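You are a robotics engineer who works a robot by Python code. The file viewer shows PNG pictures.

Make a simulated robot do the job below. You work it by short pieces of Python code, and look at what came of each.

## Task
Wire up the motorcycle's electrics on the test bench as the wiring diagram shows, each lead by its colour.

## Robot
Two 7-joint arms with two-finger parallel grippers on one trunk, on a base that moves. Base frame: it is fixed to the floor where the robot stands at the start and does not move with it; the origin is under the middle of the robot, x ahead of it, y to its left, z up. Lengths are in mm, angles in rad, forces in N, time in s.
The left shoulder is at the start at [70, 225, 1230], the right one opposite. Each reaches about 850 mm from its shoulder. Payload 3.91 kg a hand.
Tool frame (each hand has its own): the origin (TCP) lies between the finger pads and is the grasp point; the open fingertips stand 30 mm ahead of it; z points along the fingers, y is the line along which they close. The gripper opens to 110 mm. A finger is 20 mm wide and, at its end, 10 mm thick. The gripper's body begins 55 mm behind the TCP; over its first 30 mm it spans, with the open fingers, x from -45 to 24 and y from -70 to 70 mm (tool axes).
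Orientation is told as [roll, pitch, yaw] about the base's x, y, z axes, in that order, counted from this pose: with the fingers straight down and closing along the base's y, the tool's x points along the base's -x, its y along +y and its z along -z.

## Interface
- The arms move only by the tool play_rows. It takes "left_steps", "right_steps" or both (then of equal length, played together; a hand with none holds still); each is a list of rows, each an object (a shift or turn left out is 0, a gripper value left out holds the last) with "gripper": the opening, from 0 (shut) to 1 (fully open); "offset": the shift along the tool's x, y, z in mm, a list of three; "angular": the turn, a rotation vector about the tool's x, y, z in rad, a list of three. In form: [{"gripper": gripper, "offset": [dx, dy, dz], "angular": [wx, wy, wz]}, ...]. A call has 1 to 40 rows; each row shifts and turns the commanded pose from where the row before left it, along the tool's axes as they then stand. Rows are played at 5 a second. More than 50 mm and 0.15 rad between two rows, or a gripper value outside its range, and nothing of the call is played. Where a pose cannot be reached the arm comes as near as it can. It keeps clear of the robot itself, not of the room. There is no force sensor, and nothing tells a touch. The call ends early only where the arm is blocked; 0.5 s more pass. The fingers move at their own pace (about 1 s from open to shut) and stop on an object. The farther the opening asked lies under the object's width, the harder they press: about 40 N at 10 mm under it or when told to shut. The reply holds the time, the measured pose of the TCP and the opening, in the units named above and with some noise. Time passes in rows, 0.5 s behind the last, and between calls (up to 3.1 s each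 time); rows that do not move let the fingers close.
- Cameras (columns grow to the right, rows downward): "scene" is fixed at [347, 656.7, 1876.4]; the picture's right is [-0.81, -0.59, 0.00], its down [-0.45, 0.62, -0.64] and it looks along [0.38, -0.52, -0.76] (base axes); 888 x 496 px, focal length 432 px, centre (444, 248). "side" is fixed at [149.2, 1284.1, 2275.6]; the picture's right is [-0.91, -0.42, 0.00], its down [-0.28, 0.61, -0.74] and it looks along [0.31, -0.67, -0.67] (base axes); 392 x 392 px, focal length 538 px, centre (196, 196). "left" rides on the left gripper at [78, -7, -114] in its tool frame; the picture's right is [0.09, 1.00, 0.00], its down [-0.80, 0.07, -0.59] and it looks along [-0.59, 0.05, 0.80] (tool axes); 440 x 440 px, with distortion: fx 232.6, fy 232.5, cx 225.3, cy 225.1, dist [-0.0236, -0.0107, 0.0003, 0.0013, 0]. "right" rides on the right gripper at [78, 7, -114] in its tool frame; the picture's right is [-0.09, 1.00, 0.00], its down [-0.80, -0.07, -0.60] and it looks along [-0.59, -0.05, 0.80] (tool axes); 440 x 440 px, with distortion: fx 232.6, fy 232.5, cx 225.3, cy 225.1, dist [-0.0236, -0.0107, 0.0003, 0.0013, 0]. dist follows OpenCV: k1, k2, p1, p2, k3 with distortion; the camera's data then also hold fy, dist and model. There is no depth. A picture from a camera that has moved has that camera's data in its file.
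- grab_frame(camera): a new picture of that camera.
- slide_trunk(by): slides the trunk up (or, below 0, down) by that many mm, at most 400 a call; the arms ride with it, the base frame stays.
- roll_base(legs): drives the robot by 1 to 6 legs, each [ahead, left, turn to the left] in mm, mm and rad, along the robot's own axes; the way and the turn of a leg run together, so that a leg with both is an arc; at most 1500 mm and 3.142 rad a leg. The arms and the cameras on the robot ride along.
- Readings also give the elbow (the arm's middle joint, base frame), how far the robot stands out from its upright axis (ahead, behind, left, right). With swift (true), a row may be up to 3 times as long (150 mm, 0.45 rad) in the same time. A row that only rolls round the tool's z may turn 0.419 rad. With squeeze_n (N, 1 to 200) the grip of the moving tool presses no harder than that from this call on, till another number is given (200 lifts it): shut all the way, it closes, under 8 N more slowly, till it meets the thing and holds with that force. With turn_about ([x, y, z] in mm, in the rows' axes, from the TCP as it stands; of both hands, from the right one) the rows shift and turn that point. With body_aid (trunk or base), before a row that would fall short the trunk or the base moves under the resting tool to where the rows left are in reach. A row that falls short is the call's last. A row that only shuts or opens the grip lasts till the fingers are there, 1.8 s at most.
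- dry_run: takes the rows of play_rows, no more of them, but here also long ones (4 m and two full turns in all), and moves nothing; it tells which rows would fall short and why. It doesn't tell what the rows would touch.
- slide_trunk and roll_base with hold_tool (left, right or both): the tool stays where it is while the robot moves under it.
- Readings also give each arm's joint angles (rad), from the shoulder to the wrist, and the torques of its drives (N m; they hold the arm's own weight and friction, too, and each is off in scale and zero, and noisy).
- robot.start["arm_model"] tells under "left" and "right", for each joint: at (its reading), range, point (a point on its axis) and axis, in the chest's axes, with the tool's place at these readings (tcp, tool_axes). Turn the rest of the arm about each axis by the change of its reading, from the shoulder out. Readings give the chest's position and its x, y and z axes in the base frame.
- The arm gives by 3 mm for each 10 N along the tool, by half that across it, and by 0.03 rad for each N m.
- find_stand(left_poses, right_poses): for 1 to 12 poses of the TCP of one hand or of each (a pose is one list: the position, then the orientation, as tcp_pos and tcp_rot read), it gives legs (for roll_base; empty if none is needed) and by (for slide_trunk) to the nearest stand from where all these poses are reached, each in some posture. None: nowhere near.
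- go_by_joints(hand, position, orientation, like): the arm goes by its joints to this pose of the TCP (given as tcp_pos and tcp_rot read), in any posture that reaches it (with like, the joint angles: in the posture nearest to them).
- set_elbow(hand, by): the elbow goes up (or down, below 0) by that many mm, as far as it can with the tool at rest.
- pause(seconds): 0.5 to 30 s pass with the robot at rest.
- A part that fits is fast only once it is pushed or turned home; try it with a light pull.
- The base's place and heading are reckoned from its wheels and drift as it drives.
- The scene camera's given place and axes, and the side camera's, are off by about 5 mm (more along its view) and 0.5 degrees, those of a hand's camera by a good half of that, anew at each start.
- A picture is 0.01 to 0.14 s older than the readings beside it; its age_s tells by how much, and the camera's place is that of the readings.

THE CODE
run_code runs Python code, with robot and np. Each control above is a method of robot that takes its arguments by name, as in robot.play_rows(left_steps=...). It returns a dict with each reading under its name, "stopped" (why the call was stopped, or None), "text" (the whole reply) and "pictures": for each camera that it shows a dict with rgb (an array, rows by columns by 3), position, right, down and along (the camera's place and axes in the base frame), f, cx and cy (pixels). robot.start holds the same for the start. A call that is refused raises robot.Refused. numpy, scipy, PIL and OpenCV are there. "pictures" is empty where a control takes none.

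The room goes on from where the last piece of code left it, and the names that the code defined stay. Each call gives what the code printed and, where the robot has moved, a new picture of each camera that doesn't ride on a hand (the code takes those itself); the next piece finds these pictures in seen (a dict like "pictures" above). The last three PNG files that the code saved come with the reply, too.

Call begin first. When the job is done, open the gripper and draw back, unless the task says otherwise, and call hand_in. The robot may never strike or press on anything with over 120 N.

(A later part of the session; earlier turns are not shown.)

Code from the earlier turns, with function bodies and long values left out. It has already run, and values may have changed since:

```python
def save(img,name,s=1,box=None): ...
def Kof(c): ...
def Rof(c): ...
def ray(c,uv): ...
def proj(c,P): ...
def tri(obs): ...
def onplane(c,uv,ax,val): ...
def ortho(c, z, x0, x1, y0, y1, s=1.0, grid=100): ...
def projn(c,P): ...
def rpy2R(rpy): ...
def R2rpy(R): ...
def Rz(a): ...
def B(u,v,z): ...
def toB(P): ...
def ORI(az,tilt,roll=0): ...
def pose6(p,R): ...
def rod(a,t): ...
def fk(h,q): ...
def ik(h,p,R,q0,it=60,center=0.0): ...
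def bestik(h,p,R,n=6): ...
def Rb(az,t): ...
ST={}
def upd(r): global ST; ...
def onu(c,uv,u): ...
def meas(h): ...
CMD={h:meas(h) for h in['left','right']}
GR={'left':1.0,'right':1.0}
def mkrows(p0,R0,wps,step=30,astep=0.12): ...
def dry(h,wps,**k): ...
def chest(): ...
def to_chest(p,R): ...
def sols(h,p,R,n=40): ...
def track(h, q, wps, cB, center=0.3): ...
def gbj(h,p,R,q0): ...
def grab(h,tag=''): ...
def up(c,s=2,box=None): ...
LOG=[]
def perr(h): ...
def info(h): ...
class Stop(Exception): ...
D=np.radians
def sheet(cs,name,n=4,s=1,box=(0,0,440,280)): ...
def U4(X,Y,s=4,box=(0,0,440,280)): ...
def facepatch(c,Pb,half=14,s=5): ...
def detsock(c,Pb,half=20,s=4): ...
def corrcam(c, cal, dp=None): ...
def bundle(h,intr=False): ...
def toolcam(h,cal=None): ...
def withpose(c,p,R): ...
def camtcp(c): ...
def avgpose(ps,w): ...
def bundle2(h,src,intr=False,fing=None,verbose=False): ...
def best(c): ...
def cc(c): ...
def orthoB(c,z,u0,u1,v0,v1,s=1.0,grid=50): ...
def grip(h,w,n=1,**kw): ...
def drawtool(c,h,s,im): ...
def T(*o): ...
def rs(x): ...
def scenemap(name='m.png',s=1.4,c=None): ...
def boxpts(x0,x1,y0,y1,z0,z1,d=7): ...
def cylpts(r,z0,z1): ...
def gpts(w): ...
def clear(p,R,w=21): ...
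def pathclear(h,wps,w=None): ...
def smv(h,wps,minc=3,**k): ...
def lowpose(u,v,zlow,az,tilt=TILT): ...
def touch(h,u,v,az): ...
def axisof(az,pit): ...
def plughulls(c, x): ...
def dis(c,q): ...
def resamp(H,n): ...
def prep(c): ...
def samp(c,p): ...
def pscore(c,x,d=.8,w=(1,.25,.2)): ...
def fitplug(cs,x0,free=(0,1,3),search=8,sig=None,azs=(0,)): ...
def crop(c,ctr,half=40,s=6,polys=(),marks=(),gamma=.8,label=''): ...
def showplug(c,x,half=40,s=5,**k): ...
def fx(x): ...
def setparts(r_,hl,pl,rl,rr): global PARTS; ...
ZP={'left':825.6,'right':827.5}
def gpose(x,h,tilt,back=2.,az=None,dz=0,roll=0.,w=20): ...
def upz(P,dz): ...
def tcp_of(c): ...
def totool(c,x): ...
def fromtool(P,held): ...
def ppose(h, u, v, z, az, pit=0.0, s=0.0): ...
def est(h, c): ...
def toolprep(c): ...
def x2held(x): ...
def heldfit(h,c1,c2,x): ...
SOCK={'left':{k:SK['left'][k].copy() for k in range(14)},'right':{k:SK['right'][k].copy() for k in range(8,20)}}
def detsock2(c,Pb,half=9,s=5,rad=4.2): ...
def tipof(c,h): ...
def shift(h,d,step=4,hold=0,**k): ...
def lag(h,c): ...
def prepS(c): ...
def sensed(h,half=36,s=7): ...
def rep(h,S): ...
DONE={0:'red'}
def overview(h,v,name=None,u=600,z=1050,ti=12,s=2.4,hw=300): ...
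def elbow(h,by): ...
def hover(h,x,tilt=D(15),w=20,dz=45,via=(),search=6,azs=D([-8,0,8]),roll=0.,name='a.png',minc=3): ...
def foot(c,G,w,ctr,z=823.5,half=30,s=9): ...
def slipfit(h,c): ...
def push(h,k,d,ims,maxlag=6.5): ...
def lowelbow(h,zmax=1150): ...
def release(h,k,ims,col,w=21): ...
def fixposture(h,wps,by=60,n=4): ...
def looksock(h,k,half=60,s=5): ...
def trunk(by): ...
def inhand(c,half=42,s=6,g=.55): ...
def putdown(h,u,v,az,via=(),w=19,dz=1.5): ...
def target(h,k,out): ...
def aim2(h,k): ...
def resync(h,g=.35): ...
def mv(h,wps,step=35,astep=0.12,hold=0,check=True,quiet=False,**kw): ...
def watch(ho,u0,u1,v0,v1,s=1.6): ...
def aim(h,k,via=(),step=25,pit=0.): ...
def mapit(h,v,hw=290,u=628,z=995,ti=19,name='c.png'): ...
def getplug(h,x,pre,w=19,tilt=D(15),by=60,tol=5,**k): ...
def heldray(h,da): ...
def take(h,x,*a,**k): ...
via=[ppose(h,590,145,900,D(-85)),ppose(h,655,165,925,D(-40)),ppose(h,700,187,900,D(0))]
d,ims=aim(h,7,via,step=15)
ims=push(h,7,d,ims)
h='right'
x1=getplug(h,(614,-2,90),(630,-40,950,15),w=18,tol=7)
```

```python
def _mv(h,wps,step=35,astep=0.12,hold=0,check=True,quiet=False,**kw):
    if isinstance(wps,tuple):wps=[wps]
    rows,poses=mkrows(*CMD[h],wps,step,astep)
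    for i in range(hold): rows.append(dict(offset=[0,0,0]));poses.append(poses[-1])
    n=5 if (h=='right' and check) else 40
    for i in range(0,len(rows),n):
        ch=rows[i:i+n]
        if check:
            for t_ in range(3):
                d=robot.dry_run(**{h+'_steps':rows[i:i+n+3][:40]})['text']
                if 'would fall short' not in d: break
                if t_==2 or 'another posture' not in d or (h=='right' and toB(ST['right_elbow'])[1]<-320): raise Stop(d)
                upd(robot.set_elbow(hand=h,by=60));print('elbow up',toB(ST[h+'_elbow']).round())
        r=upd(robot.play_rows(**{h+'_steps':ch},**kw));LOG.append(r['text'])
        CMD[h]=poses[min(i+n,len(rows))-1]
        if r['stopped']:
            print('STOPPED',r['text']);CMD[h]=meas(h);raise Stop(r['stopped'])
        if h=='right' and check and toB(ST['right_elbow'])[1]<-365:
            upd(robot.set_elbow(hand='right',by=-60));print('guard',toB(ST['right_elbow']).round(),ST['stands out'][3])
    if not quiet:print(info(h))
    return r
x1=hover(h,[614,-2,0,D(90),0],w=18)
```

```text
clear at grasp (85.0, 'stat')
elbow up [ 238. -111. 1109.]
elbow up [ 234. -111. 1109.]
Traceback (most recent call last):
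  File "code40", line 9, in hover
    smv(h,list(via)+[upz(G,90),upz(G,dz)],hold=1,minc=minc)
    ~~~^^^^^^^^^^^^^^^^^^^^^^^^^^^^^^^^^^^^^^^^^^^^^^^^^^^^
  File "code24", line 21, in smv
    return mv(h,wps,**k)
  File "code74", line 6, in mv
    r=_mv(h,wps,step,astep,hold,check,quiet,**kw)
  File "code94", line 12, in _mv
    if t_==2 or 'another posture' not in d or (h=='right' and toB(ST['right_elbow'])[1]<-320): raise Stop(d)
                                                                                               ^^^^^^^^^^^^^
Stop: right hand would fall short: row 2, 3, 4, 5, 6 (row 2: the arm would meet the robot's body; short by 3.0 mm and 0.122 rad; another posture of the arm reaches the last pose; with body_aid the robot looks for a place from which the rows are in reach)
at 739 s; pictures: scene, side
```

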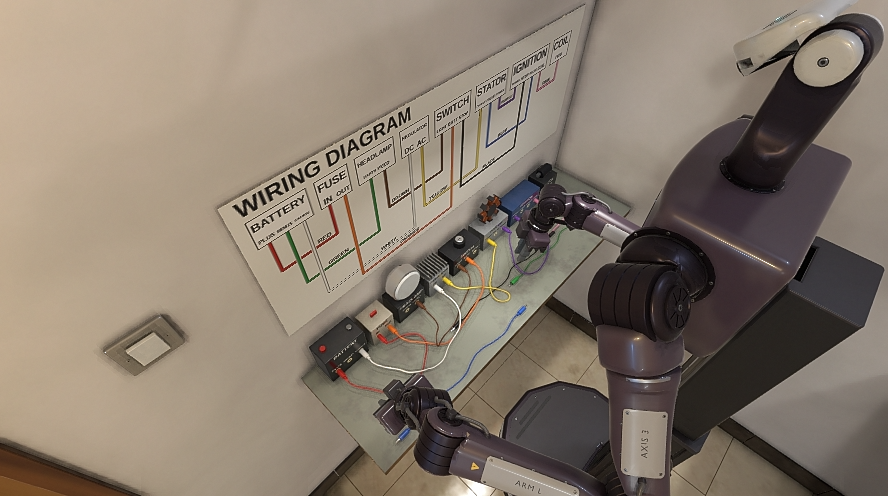

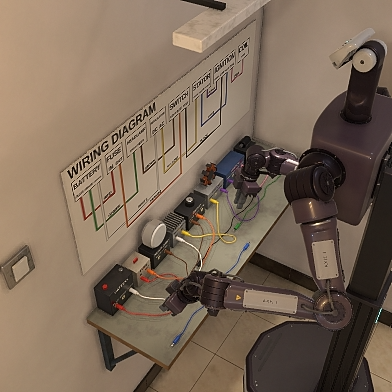

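```python
def repost(h,P,q0):
    pc,Rc=to_chest(*P);q,e,mg,pts=ik(h,pc,Rc,q0,60,0)
    qa=np.array(ST[h+'_joint angles']);c_,A=chest();worst=(1e9,'');zmin=1e9;vmin=1e9
    for s in np.linspace(0,1,12):
        p,R,pts,_=fk(h,qa+(q-qa)*s);p=A@p+c_;worst=min(worst,clear(p,A@R,GR[h]*110));zmin=min(zmin,p[2]);vmin=min(vmin,toB(pts@A.T+c_)[:,1].min())
    print('plan',q,round(e,1),round(mg,2),worst,'zmin %.0f vmin %.0f'%(zmin,vmin))
    if e>2 or worst[0]<25 or zmin<925 or vmin<-400: raise Stop('path')
    r=upd(robot.go_by_joints(hand=h,position=[float(a) for a in P[0]],orientation=[float(a) for a in R2rpy(P[1])],like=[float(a) for a in q]))
    CMD[h]=avgpose([P,meas(h)],[2,1]);print(r['stopped'],info(h))
print(info(h))
G=gpose([614,-2,0,D(90),0],h,D(15))
repost(h,upz(G,110),[0.7,0.55,-1.15,1.6,-1.15,-0.55,0.6])
x1=hover(h,[614,-2,0,D(90),0],w=18)
```

```text
right tcp [622.1 -26.6 946.4] err [-0.4 -0.   0.7] aerr(mrad) [-2.  2.  4.] open 18.3 q [-0.2  -0.14 -0.1   1.87 -0.41 -1.5  -0.4 ] elb [ 234. -111. 1109.] out 285.0
plan [ 0.72  0.61 -1.09  1.69 -1.34 -0.49  0.78] 0.0 0.13 (85.5, 'knob') zmin 946 vmin -316
None right tcp [613.4  -9.6 959.2] err [-0.4  0.6 -0.6] aerr(mrad) [-1. -0.  0.] open 18.3 q [ 0.71  0.62 -1.09  1.71 -1.34 -0.5   0.78] elb [ 448. -319. 1212.] out 461.0
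clear at grasp (85.0, 'stat')
right tcp [613.6 -10.5 894.8] err [-0.4 -0.  -0.3] aerr(mrad) [-1. -0.  2.] open 18.3 q [ 0.68  0.59 -1.2   1.55 -1.12 -0.49  0.61] elb [ 444. -310. 1204.] out 454.0
[613.8 -2.5 827.5 az 89.1 pit 0.0] 0.51
at 742 s; pictures: scene, side, a.png
```

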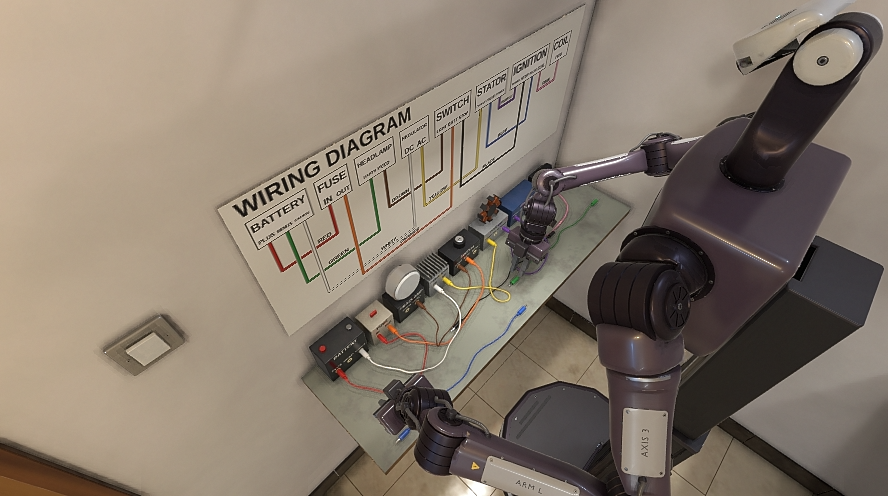

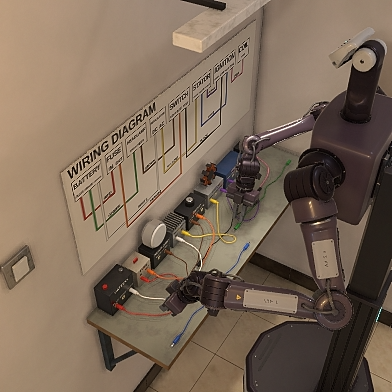

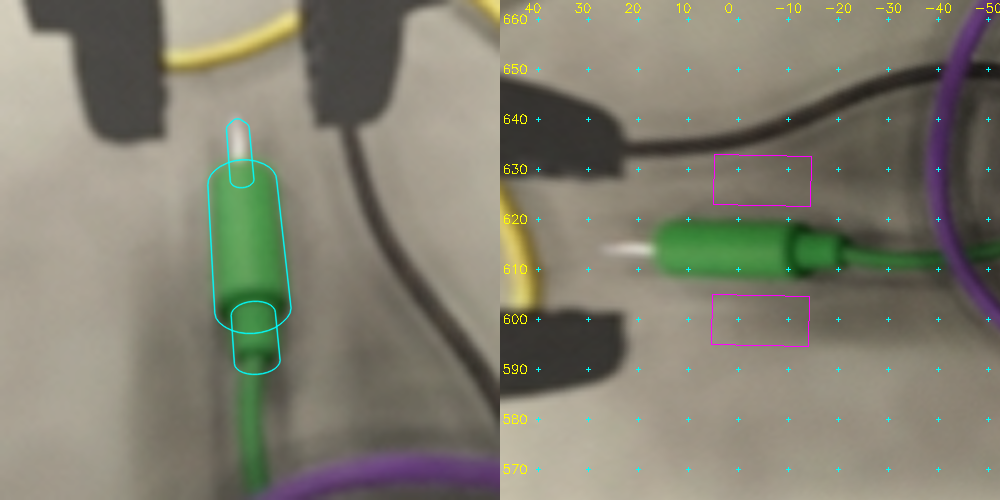

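```python
take(h,x1,w=17,side=.5)
print(dry(h,[ppose(h,560,25,862,D(90)),ppose(h,560,115,862,D(88)),ppose(h,580,160,827,D(80))]))
x1=putdown(h,580,160,D(80),via=[ppose(h,560,20,862,D(90)),ppose(h,560,115,862,D(88))])
```

```text
down [613.7 -3.6 827.5 az 89.1 pit 0.0] ez 1.0 low 820.1 press 2.4
opening 10.5
held [-3.35  1.18 26.01] [-96.63   0.01  25.76] moved [-0.07  0.47] 0.47 z 826.2
held [-3.14  1.15 25.67]
every row is in reach
right tcp [580.1 150.8 899.1] err [0.7 0.5 1.1] aerr(mrad) [ 1. -0. -0.] open 19.3 q [ 0.63  0.19 -1.24  1.41 -1.1  -0.78  0.9 ] elb [ 456. -196. 1163.] out 334.0
[579.8 160.9 827.5 az 83.5 pit 0.0] 0.47
at 755 s; pictures: scene, side, t.png, a.png
```

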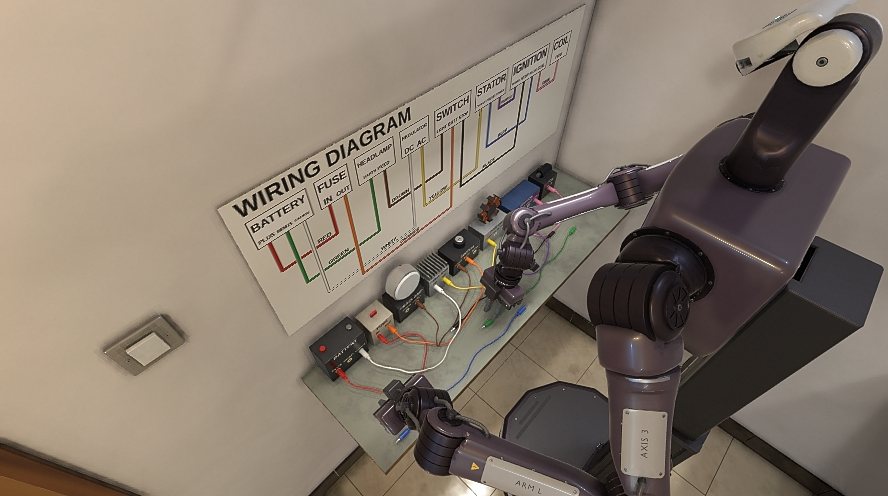

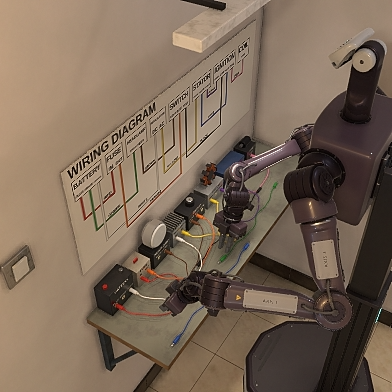

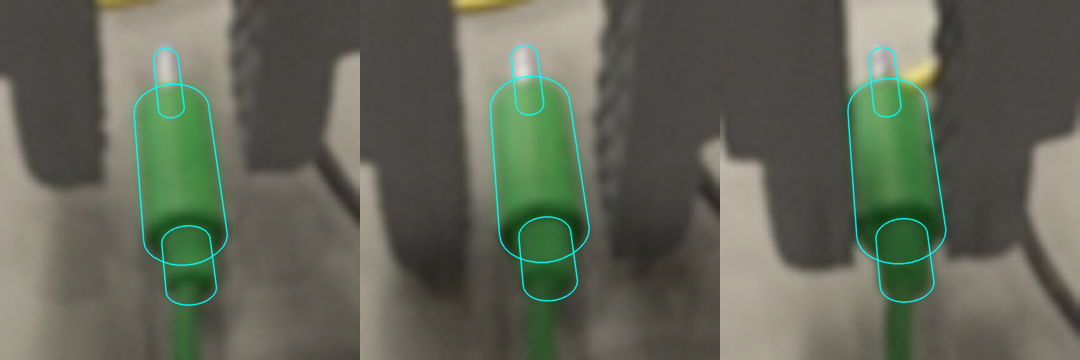

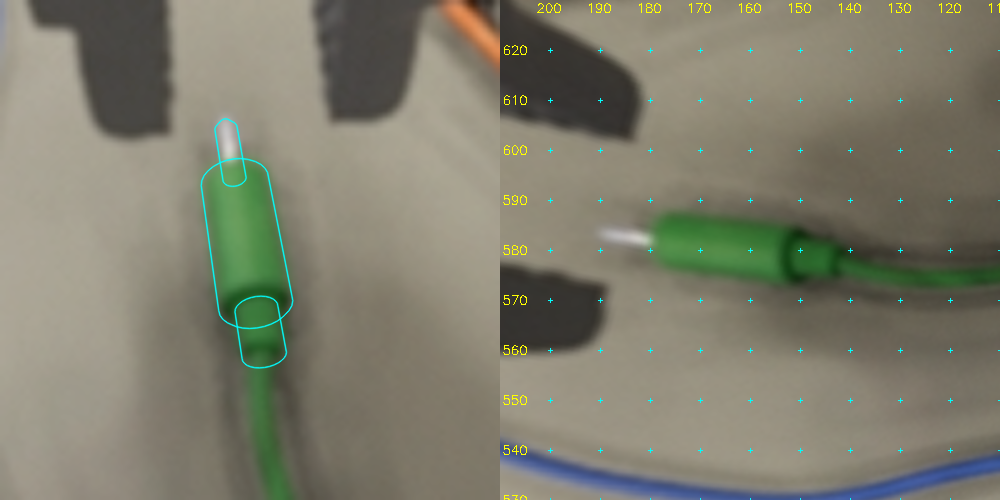

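```python
xg=x1.copy()
smv('right',[(B(600,100,950),ORI(D(55),D(15))),(B(612,-160,995),ORI(0,D(18)))]);grip('right',110)
h='left'
smv(h,(B(620,330,950),ORI(D(10),D(18))),quiet=True);lowelbow(h,1130)
x1=getplug(h,(xg[0]+1,xg[1],83),(600,220,940,30),by=-40,name=None)
```

```text
guard [ 325. -365. 1187.] 512.0
right tcp [ 612.4 -160.5  995.4] err [ 0.4 -0.5  0.4] aerr(mrad) [-1.  0. -0.] open 19.3 q [ 0.14  0.79 -0.4   2.04 -1.44 -0.95  2.06] elb [ 325. -365. 1187.] out 512.0
clear at grasp (120.0, 'reg')
left tcp [580.9 150.6 895.5] err [ 1.  -2.   0.4] aerr(mrad) [ 1.  1. -3.] open 19.5 q [ 0.04  0.23 -0.71  1.67 -0.17 -1.7   2.33] elb [ 309.  349. 1104.] out 515.0
[581.9 162.0 825.6 az 83.2 pit 0.0] 0.56
at 769 s; pictures: scene, side
```

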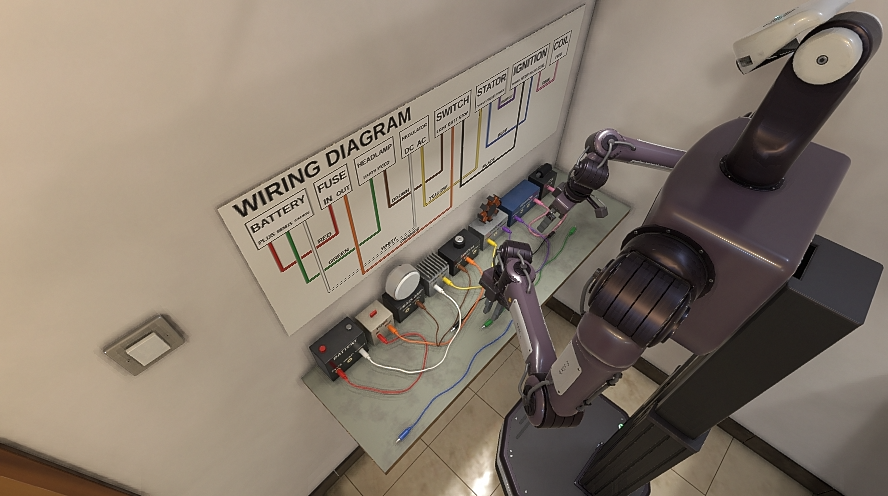

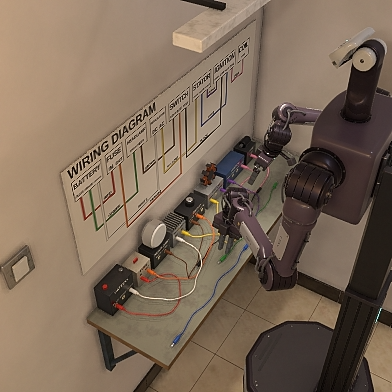

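```python
h='left'
take(h,x1,w=19)
scenemap('m.png')
```

```text
down [582.0 162.1 825.6 az 82.7 pit 0.0] ez -0.7 low 819.5 press 0.4
opening 10.6
held [-2.28  0.4  27.29] [-96.58   0.    25.94] moved [-0.18 -0.98] 0.48 z 825.6
held [-2.7   0.41 28.04]
at 773 s; pictures: scene, side, t.png, m.png
```

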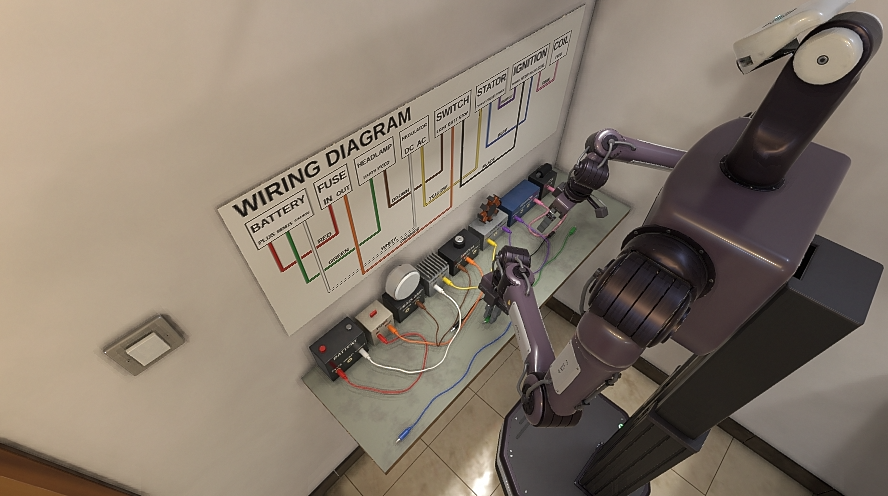

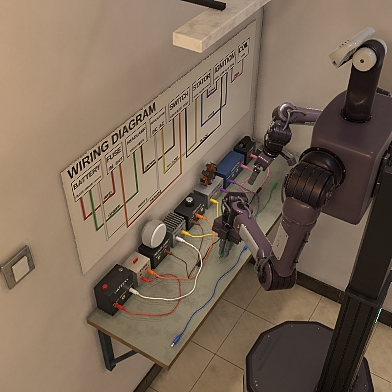

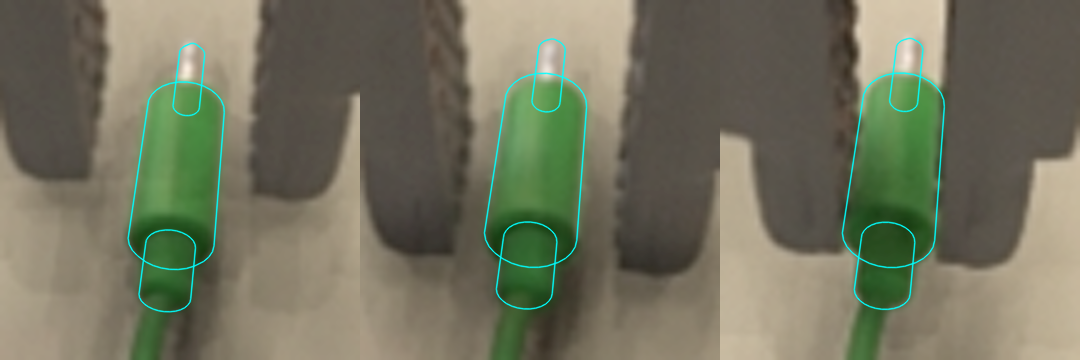

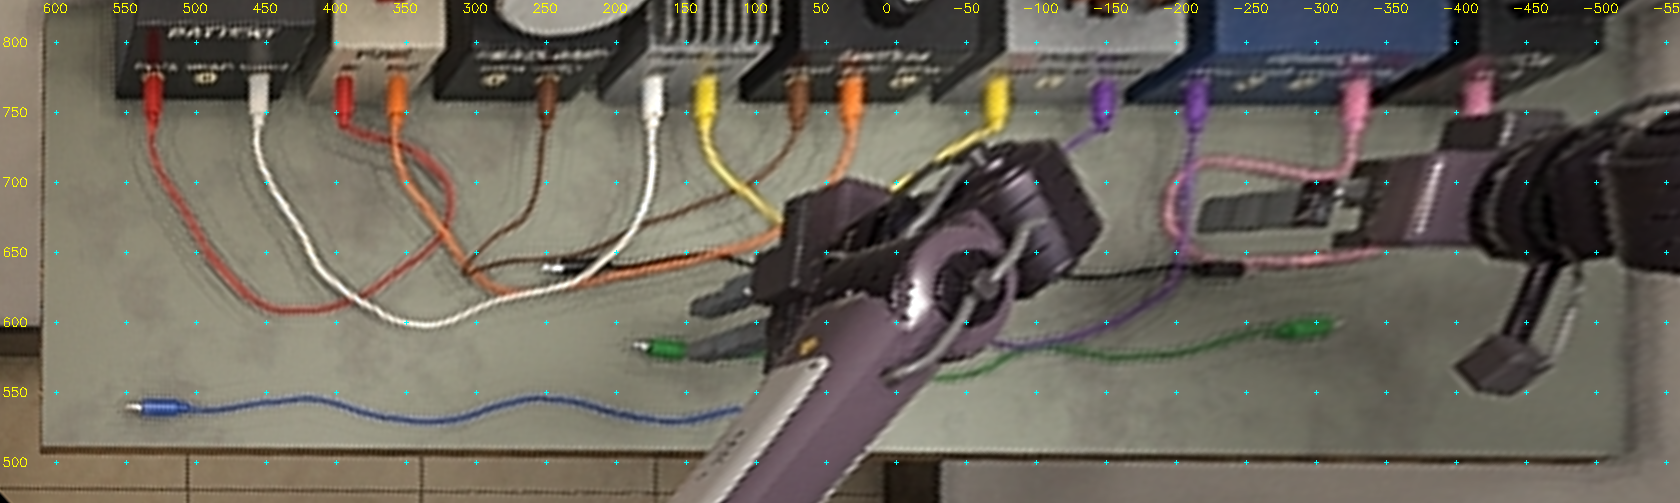

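```python
wps=[ppose(h,572,200,870,D(85)),ppose(h,570,300,872,D(85)),ppose(h,570,440,875,D(80)),ppose(h,595,595,875,D(60))]
print(dry(h,wps))
smv(h,wps[:2],step=15,hold=1)
a=watch('right',510,780,-340,160,2.0)
save(a,'a.png')
```

```text
every row is in reach
left tcp [569.3 290.6 897.4] err [-0.2  0.5 -1. ] aerr(mrad) [-1.  3.  4.] open 10.6 q [-0.23  0.34 -0.32  1.86 -0.16 -1.61  2.05] elb [ 237.  388. 1117.] out 514.0
at 775 s; pictures: scene, side, a.png
```

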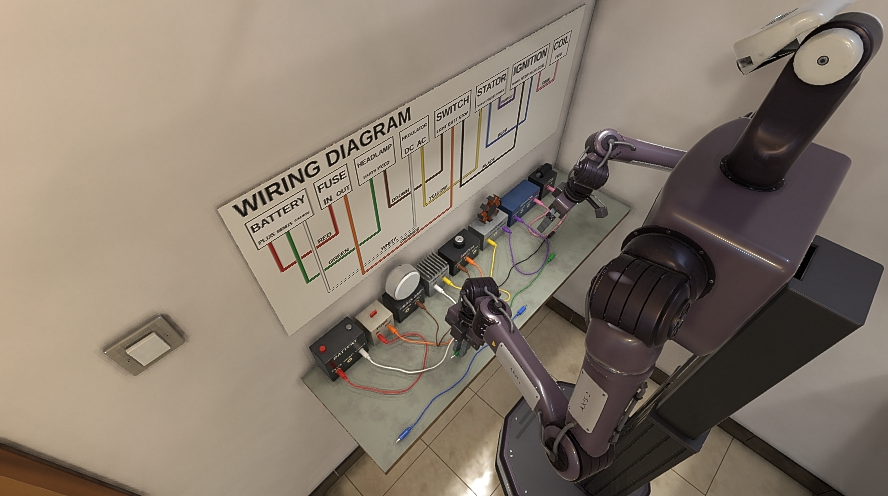

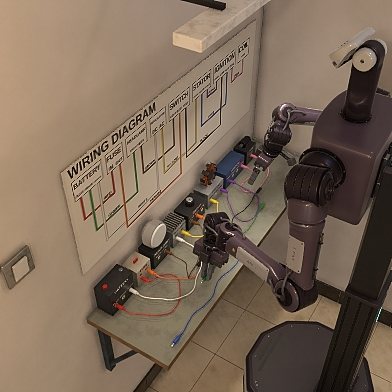

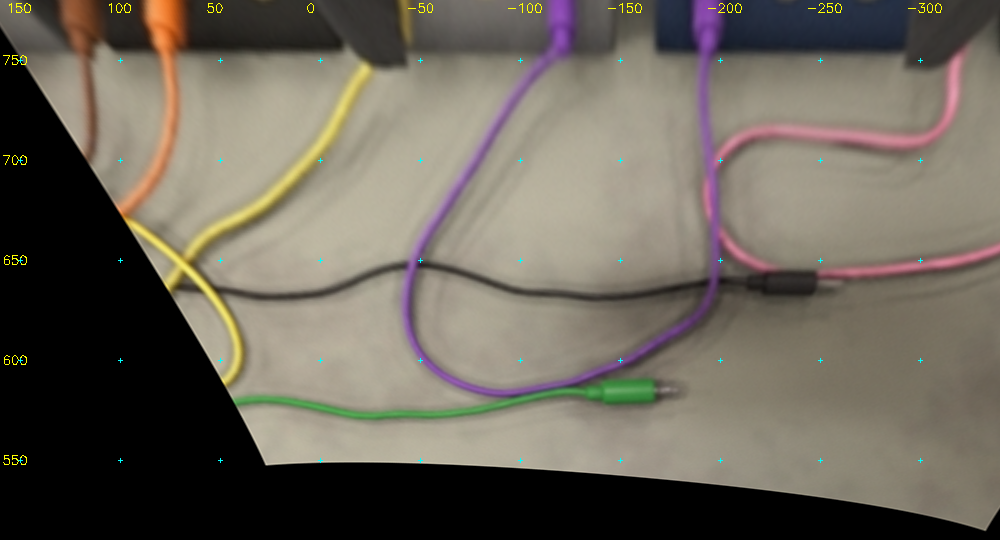

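```python
smv(h,wps[2:3],step=15,hold=1)
a=watch('right',510,780,-340,160,2.0)
smv(h,wps[3:],step=15,hold=1)
b=watch('right',510,780,-340,160,2.0)
save(np.vstack([a,b]),'a.png')
```

```text
left tcp [569.  432.2 899.4] err [ 0.3  2.  -2. ] aerr(mrad) [-3.  1.  2.] open 10.6 q [-0.34  0.24  0.17  1.85 -0.31 -1.47  1.64] elb [ 202.  365. 1119.] out 514.0
left tcp [590.4 585.8 900.4] err [-0.  -0.5 -1. ] aerr(mrad) [ 5. -1.  0.] open 10.6 q [-0.15  0.28  0.61  1.54 -0.68 -1.27  1.18] elb [ 255.  384. 1115.] out 513.0
at 781 s; pictures: scene, side, a.png
```

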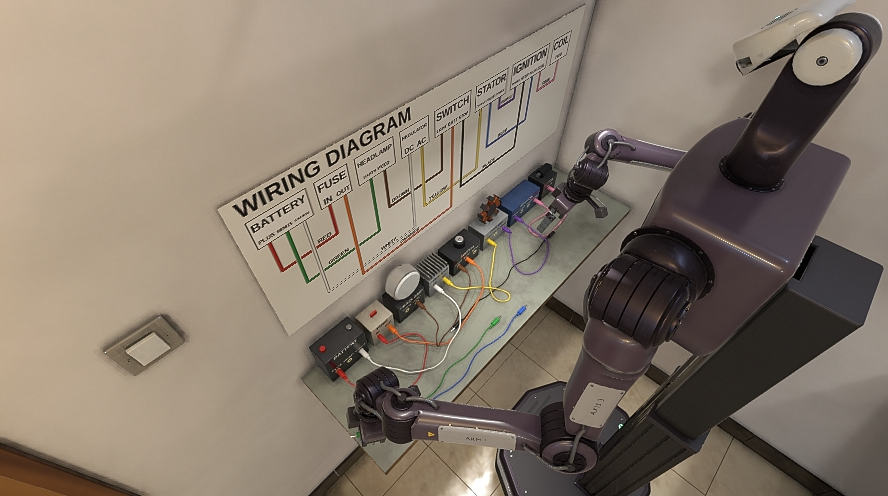

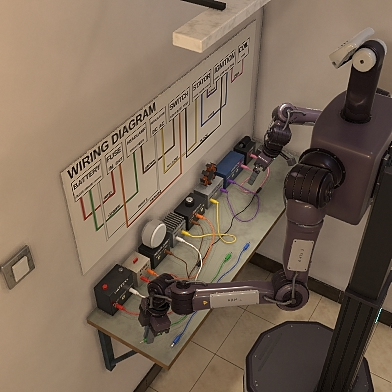

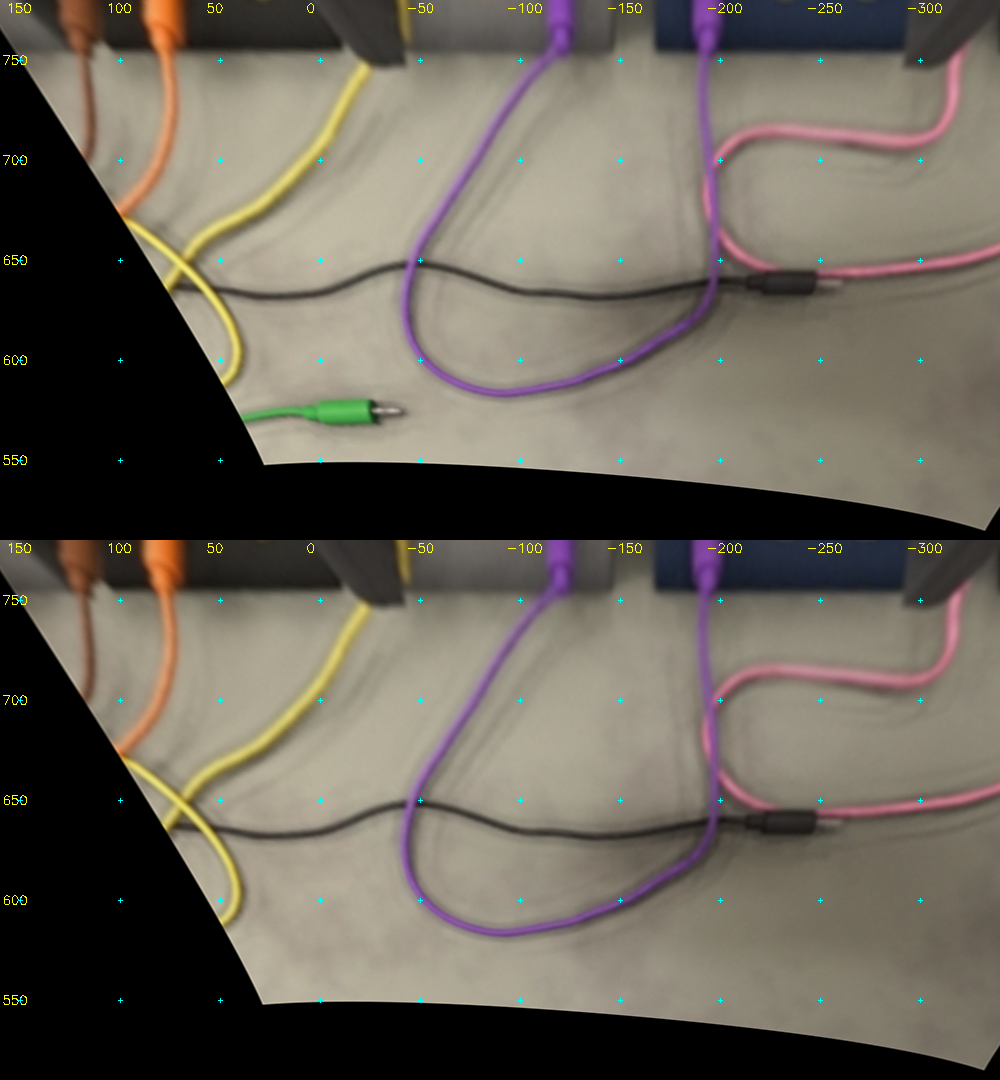

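```python
scenemap('m.png')
```

```text
at 781 s; pictures: m.png
```

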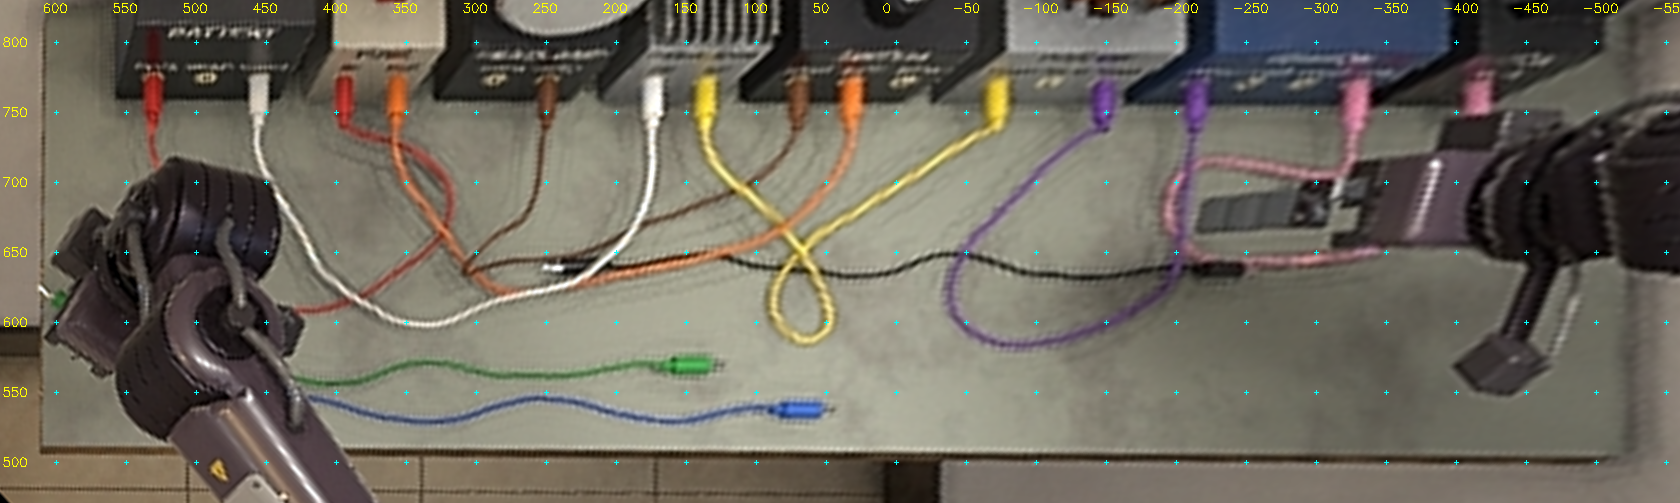

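```python
via=[ppose(h,630,570,910,D(40)),ppose(h,680,520,900,D(10))]
d,ims=aim(h,1,via,step=18)
save(np.hstack(ims),'b.png')
```

```text
seat clearance (4.5, 'bat')
left tcp [713.5 497.7 881.1] err [-0.5 -0.5 -1.1] aerr(mrad) [-3.  0. -5.] open 10.6 q [ 0.16  0.41  0.29  1.2  -0.91 -1.02  0.56] elb [ 340.  417. 1138.] out 514.0
tip [749.98 498.41 855.11] {1: ([0.6, -0.2], 0.99)}
slip [-0.05  0.01]
tip [755.46 499.46 855.35] {1: ([0.3, -0.4], 0.99)}
rest [ 6.43 -0.51  0.01]
at 786 s; pictures: scene, side, b.png
```

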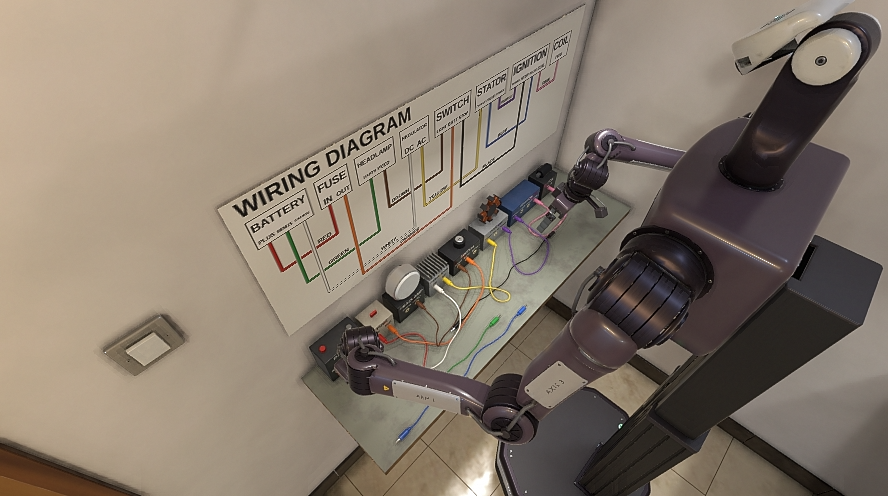

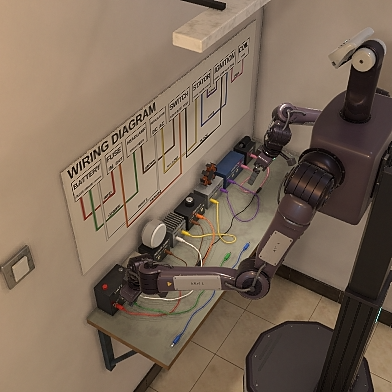

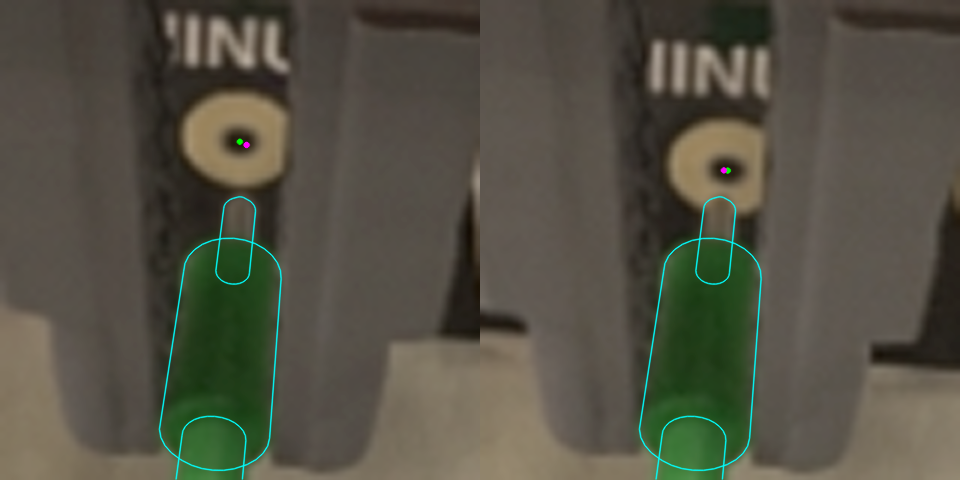

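```python
ims=push(h,1,d,ims)
release(h,1,ims,'green')
mapit(h,330,hw=290)
```

```text
depth/lag 1.4/0.4,-0.1,-1.9 4.1/0.1,-0.0,-1.8 5.7/-1.2,0.1,-0.6 7.3/-2.7,0.5,-1.0 9.1/-3.8,0.4,-0.6 13.7/-2.2,0.9,-0.0 13.8/-3.8,0.9,0.0 13.6/-6.0,0.8,-0.3 14.0/-7.6,0.8,-0.6 | tip [14.29  0.74 -0.82] slip [-0.33  0.05]
seated offset [-0.2  -0.06] 0.59
left tcp [626.3 330.2 992.6] err [-1.7  0.2 -2.4] aerr(mrad) [-5.  2. -2.] open 21.4 q [-0.11 -0.17  0.47  2.02 -1.26 -1.51  0.77] elb [ 263.  252. 1100.] out 515.0
at 801 s; pictures: scene, side, b.png, c.png
```

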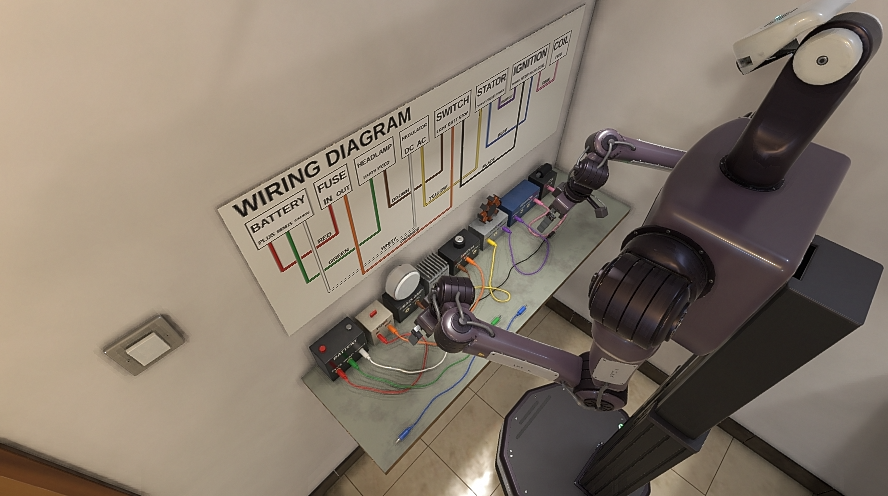

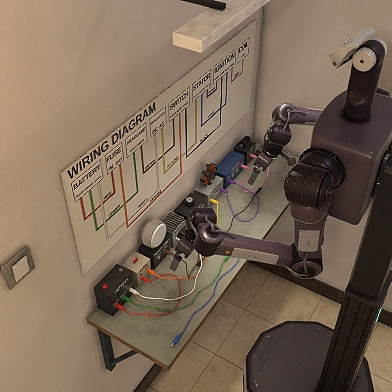

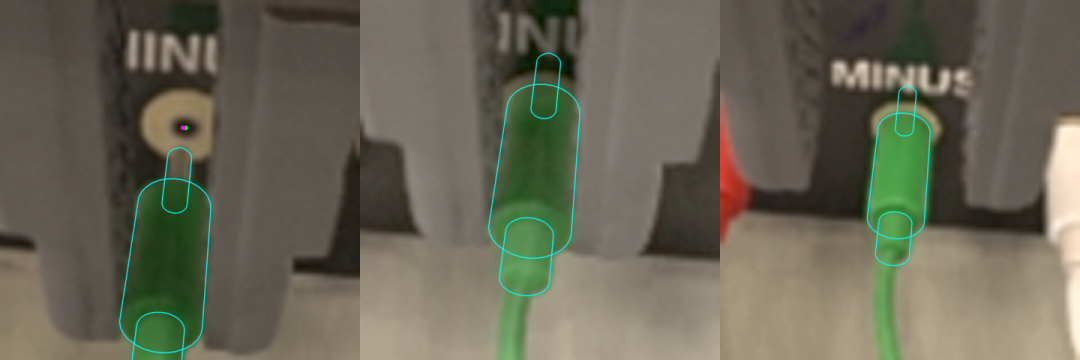

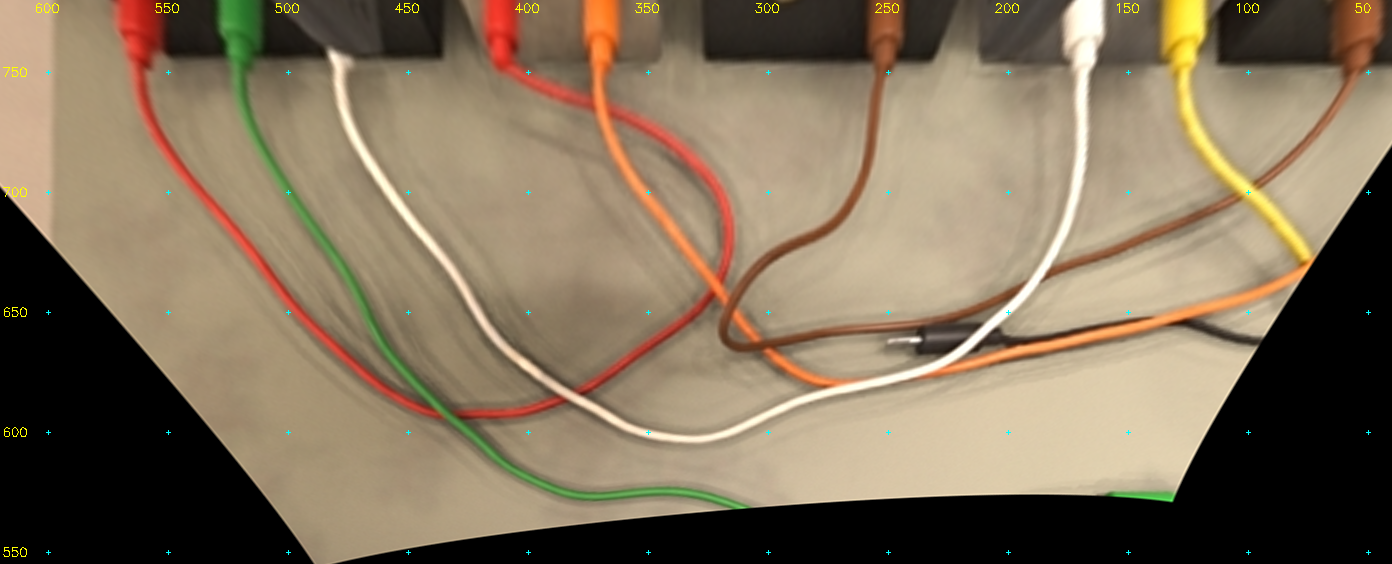

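```python
grip(h,19)
G=gpose(np.array([570,146,ZP[h],D(-90),0]),h,D(20))
print(dry(h,[(B(590,250,960),ORI(D(-50),D(18))),upz(G,90),upz(G,-3)]))
```

```text
left hand would fall short: row 3, 5, 6, 7, 8, 9, 10, 11, 12, 13, 14, 15 (row 3: the arm would meet the robot's body; short by 13.0 mm and 0.122 rad; another posture of the arm reaches the last pose; with body_aid the robot looks for a place from which the rows are in reach)
at 803 s; pictures: scene, side
```

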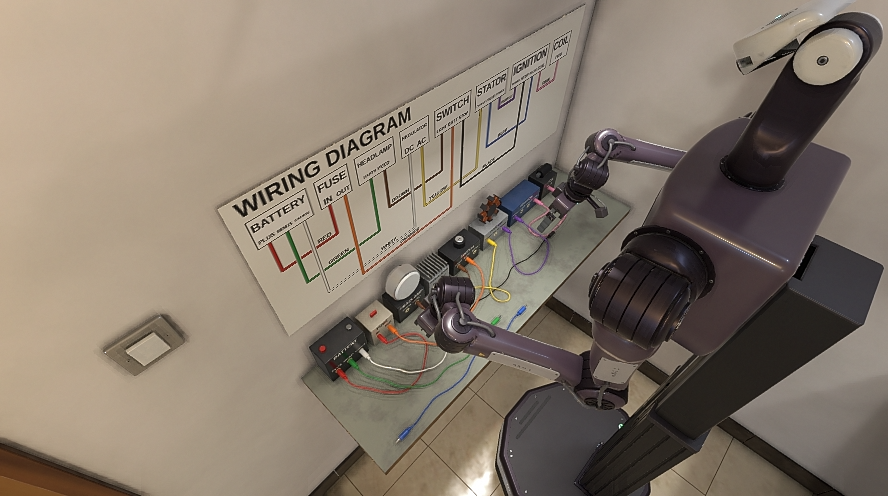

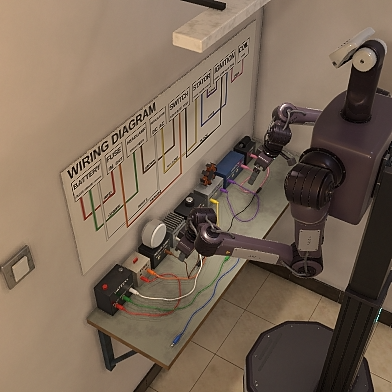

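```python
P=(B(590,220,990),ORI(D(-70),D(20)))
repost(h,P,np.array([0.7,0.55,-1.15,1.6,-1.15,-0.55,0.6]))
print(dry(h,[upz(G,90),upz(G,-3)]))
```

```text
plan [ 0.52  0.99 -0.92  2.01 -1.16 -0.42  1.01] 0.0 0.31 (61.2, 'lamp') zmin 990 vmin 205
None left tcp [590.3 220.4 990.9] err [0.2 0.3 0.6] aerr(mrad) [ 1. -2. -1.] open 18.6 q [ 0.51  0.98 -0.91  2.03 -1.16 -0.44  1.01] elb [ 380.  533. 1249.] out 514.0
every row is in reach
at 806 s; pictures: scene, side
```

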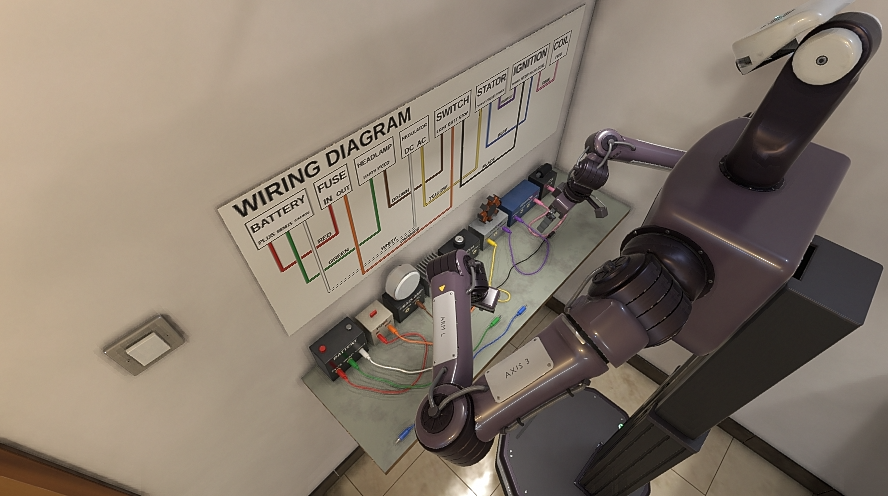

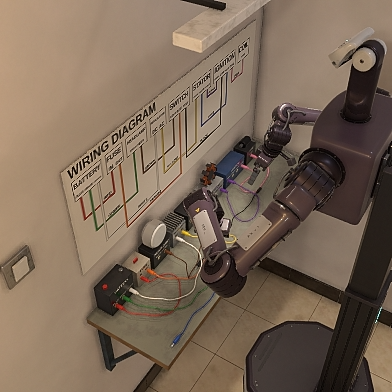

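```python
x1=getplug(h,(571,144,-90),None,w=19,tilt=D(20),tol=8)
```

```text
clear at grasp (129.0, 'reg')
left tcp [570.8 155.2 894.7] err [-0.2  0.4 -0.4] aerr(mrad) [-1.  4. -2.] open 18.6 q [ 0.5   0.72 -1.1   1.72 -1.04 -0.48  0.55] elb [ 402.  475. 1196.] out 515.0
[571.4 144.7 825.6 az -90.2 pit 0.0] 0.59
at 808 s; pictures: scene, side, a.png
```

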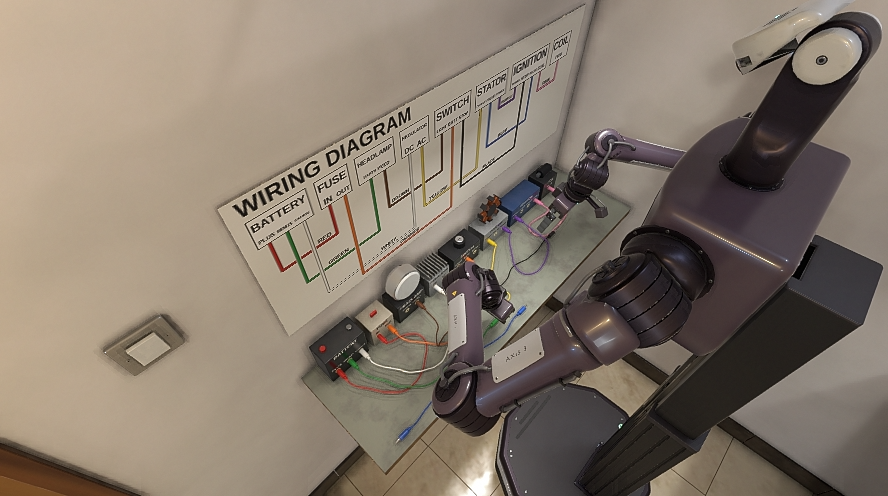

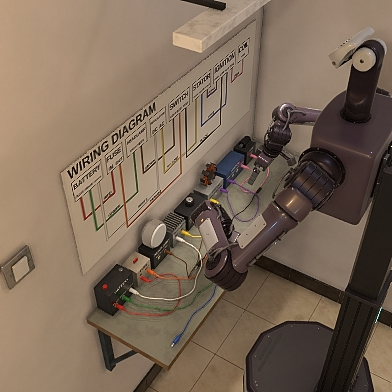

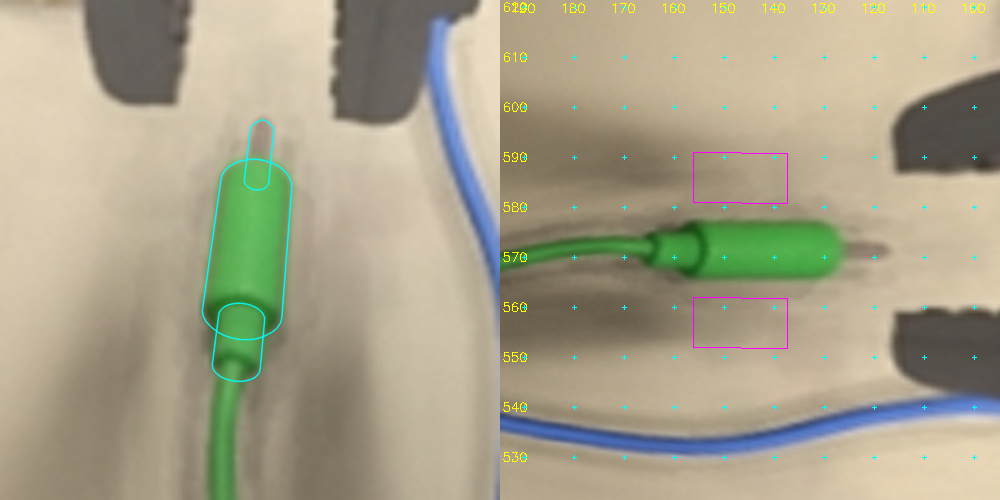

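```python
take(h,x1,tilt=D(20),w=19)
via=[ppose(h,600,165,900,D(-70)),ppose(h,660,230,910,D(-35)),ppose(h,695,285,885,D(-5))]
S=SOCK[h][5]
print(dry(h,via+[ppose(h,S[0]+13,S[1],S[2],0,s=26)]))
print(clear(*ppose(h,S[0]+13,S[1],S[2],0,s=26),11))
```

```text
down [570.9 145.2 825.6 az -90.1 pit 0.0] ez 0.1 low 819.0 press 0.6
opening 10.4
held [-2.2   0.31 28.28] [-93.95   0.02  34.25] moved [-0.04  0.55] 0.56 z 824.7
held [-2.42  0.35 28.67]
every row is in reach
(3.6, 'head')
at 812 s; pictures: scene, side, t.png
```

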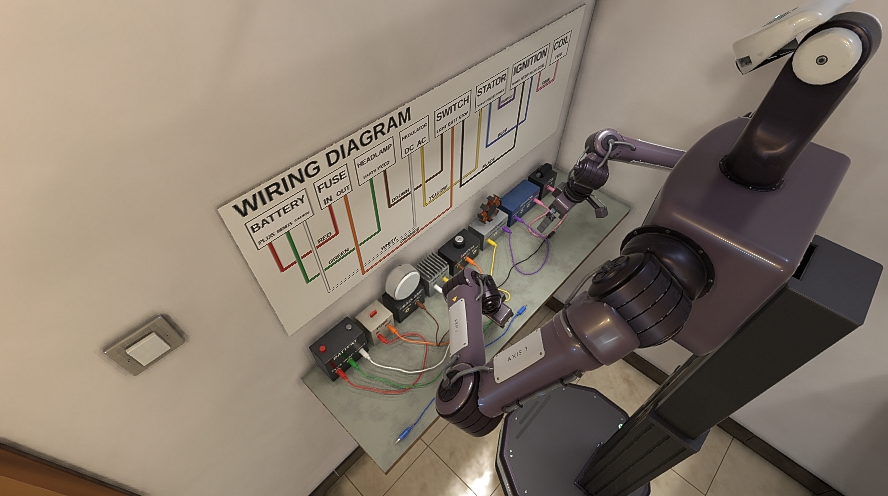

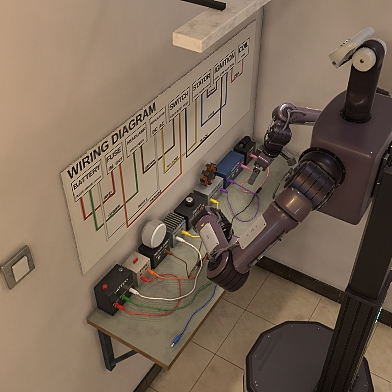

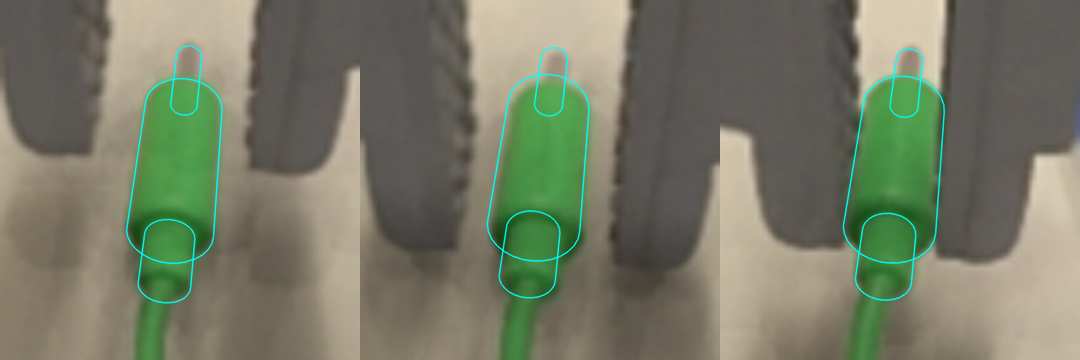

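```python
d,ims=aim(h,5,via,step=18)
save(np.hstack(ims),'b.png')
```

```text
seat clearance (3.6, 'head')
left tcp [709.9 296.1 880.4] err [-0.8 -0.6 -1.1] aerr(mrad) [ 1.  1. -2.] open 10.1 q [ 0.38  0.72 -0.81  1.51 -0.76 -0.81  1.54] elb [ 382.  480. 1189.] out 514.0
tip [748.51 296.46 854.65] {5: ([0.4, -0.3], 0.99)}
slip [0.65 0.09]
tip [754.54 297.5  855.08] {5: ([0.3, -0.4], 0.98)}
rest [ 6.27 -0.09 -0.06]
at 818 s; pictures: scene, side, b.png
```

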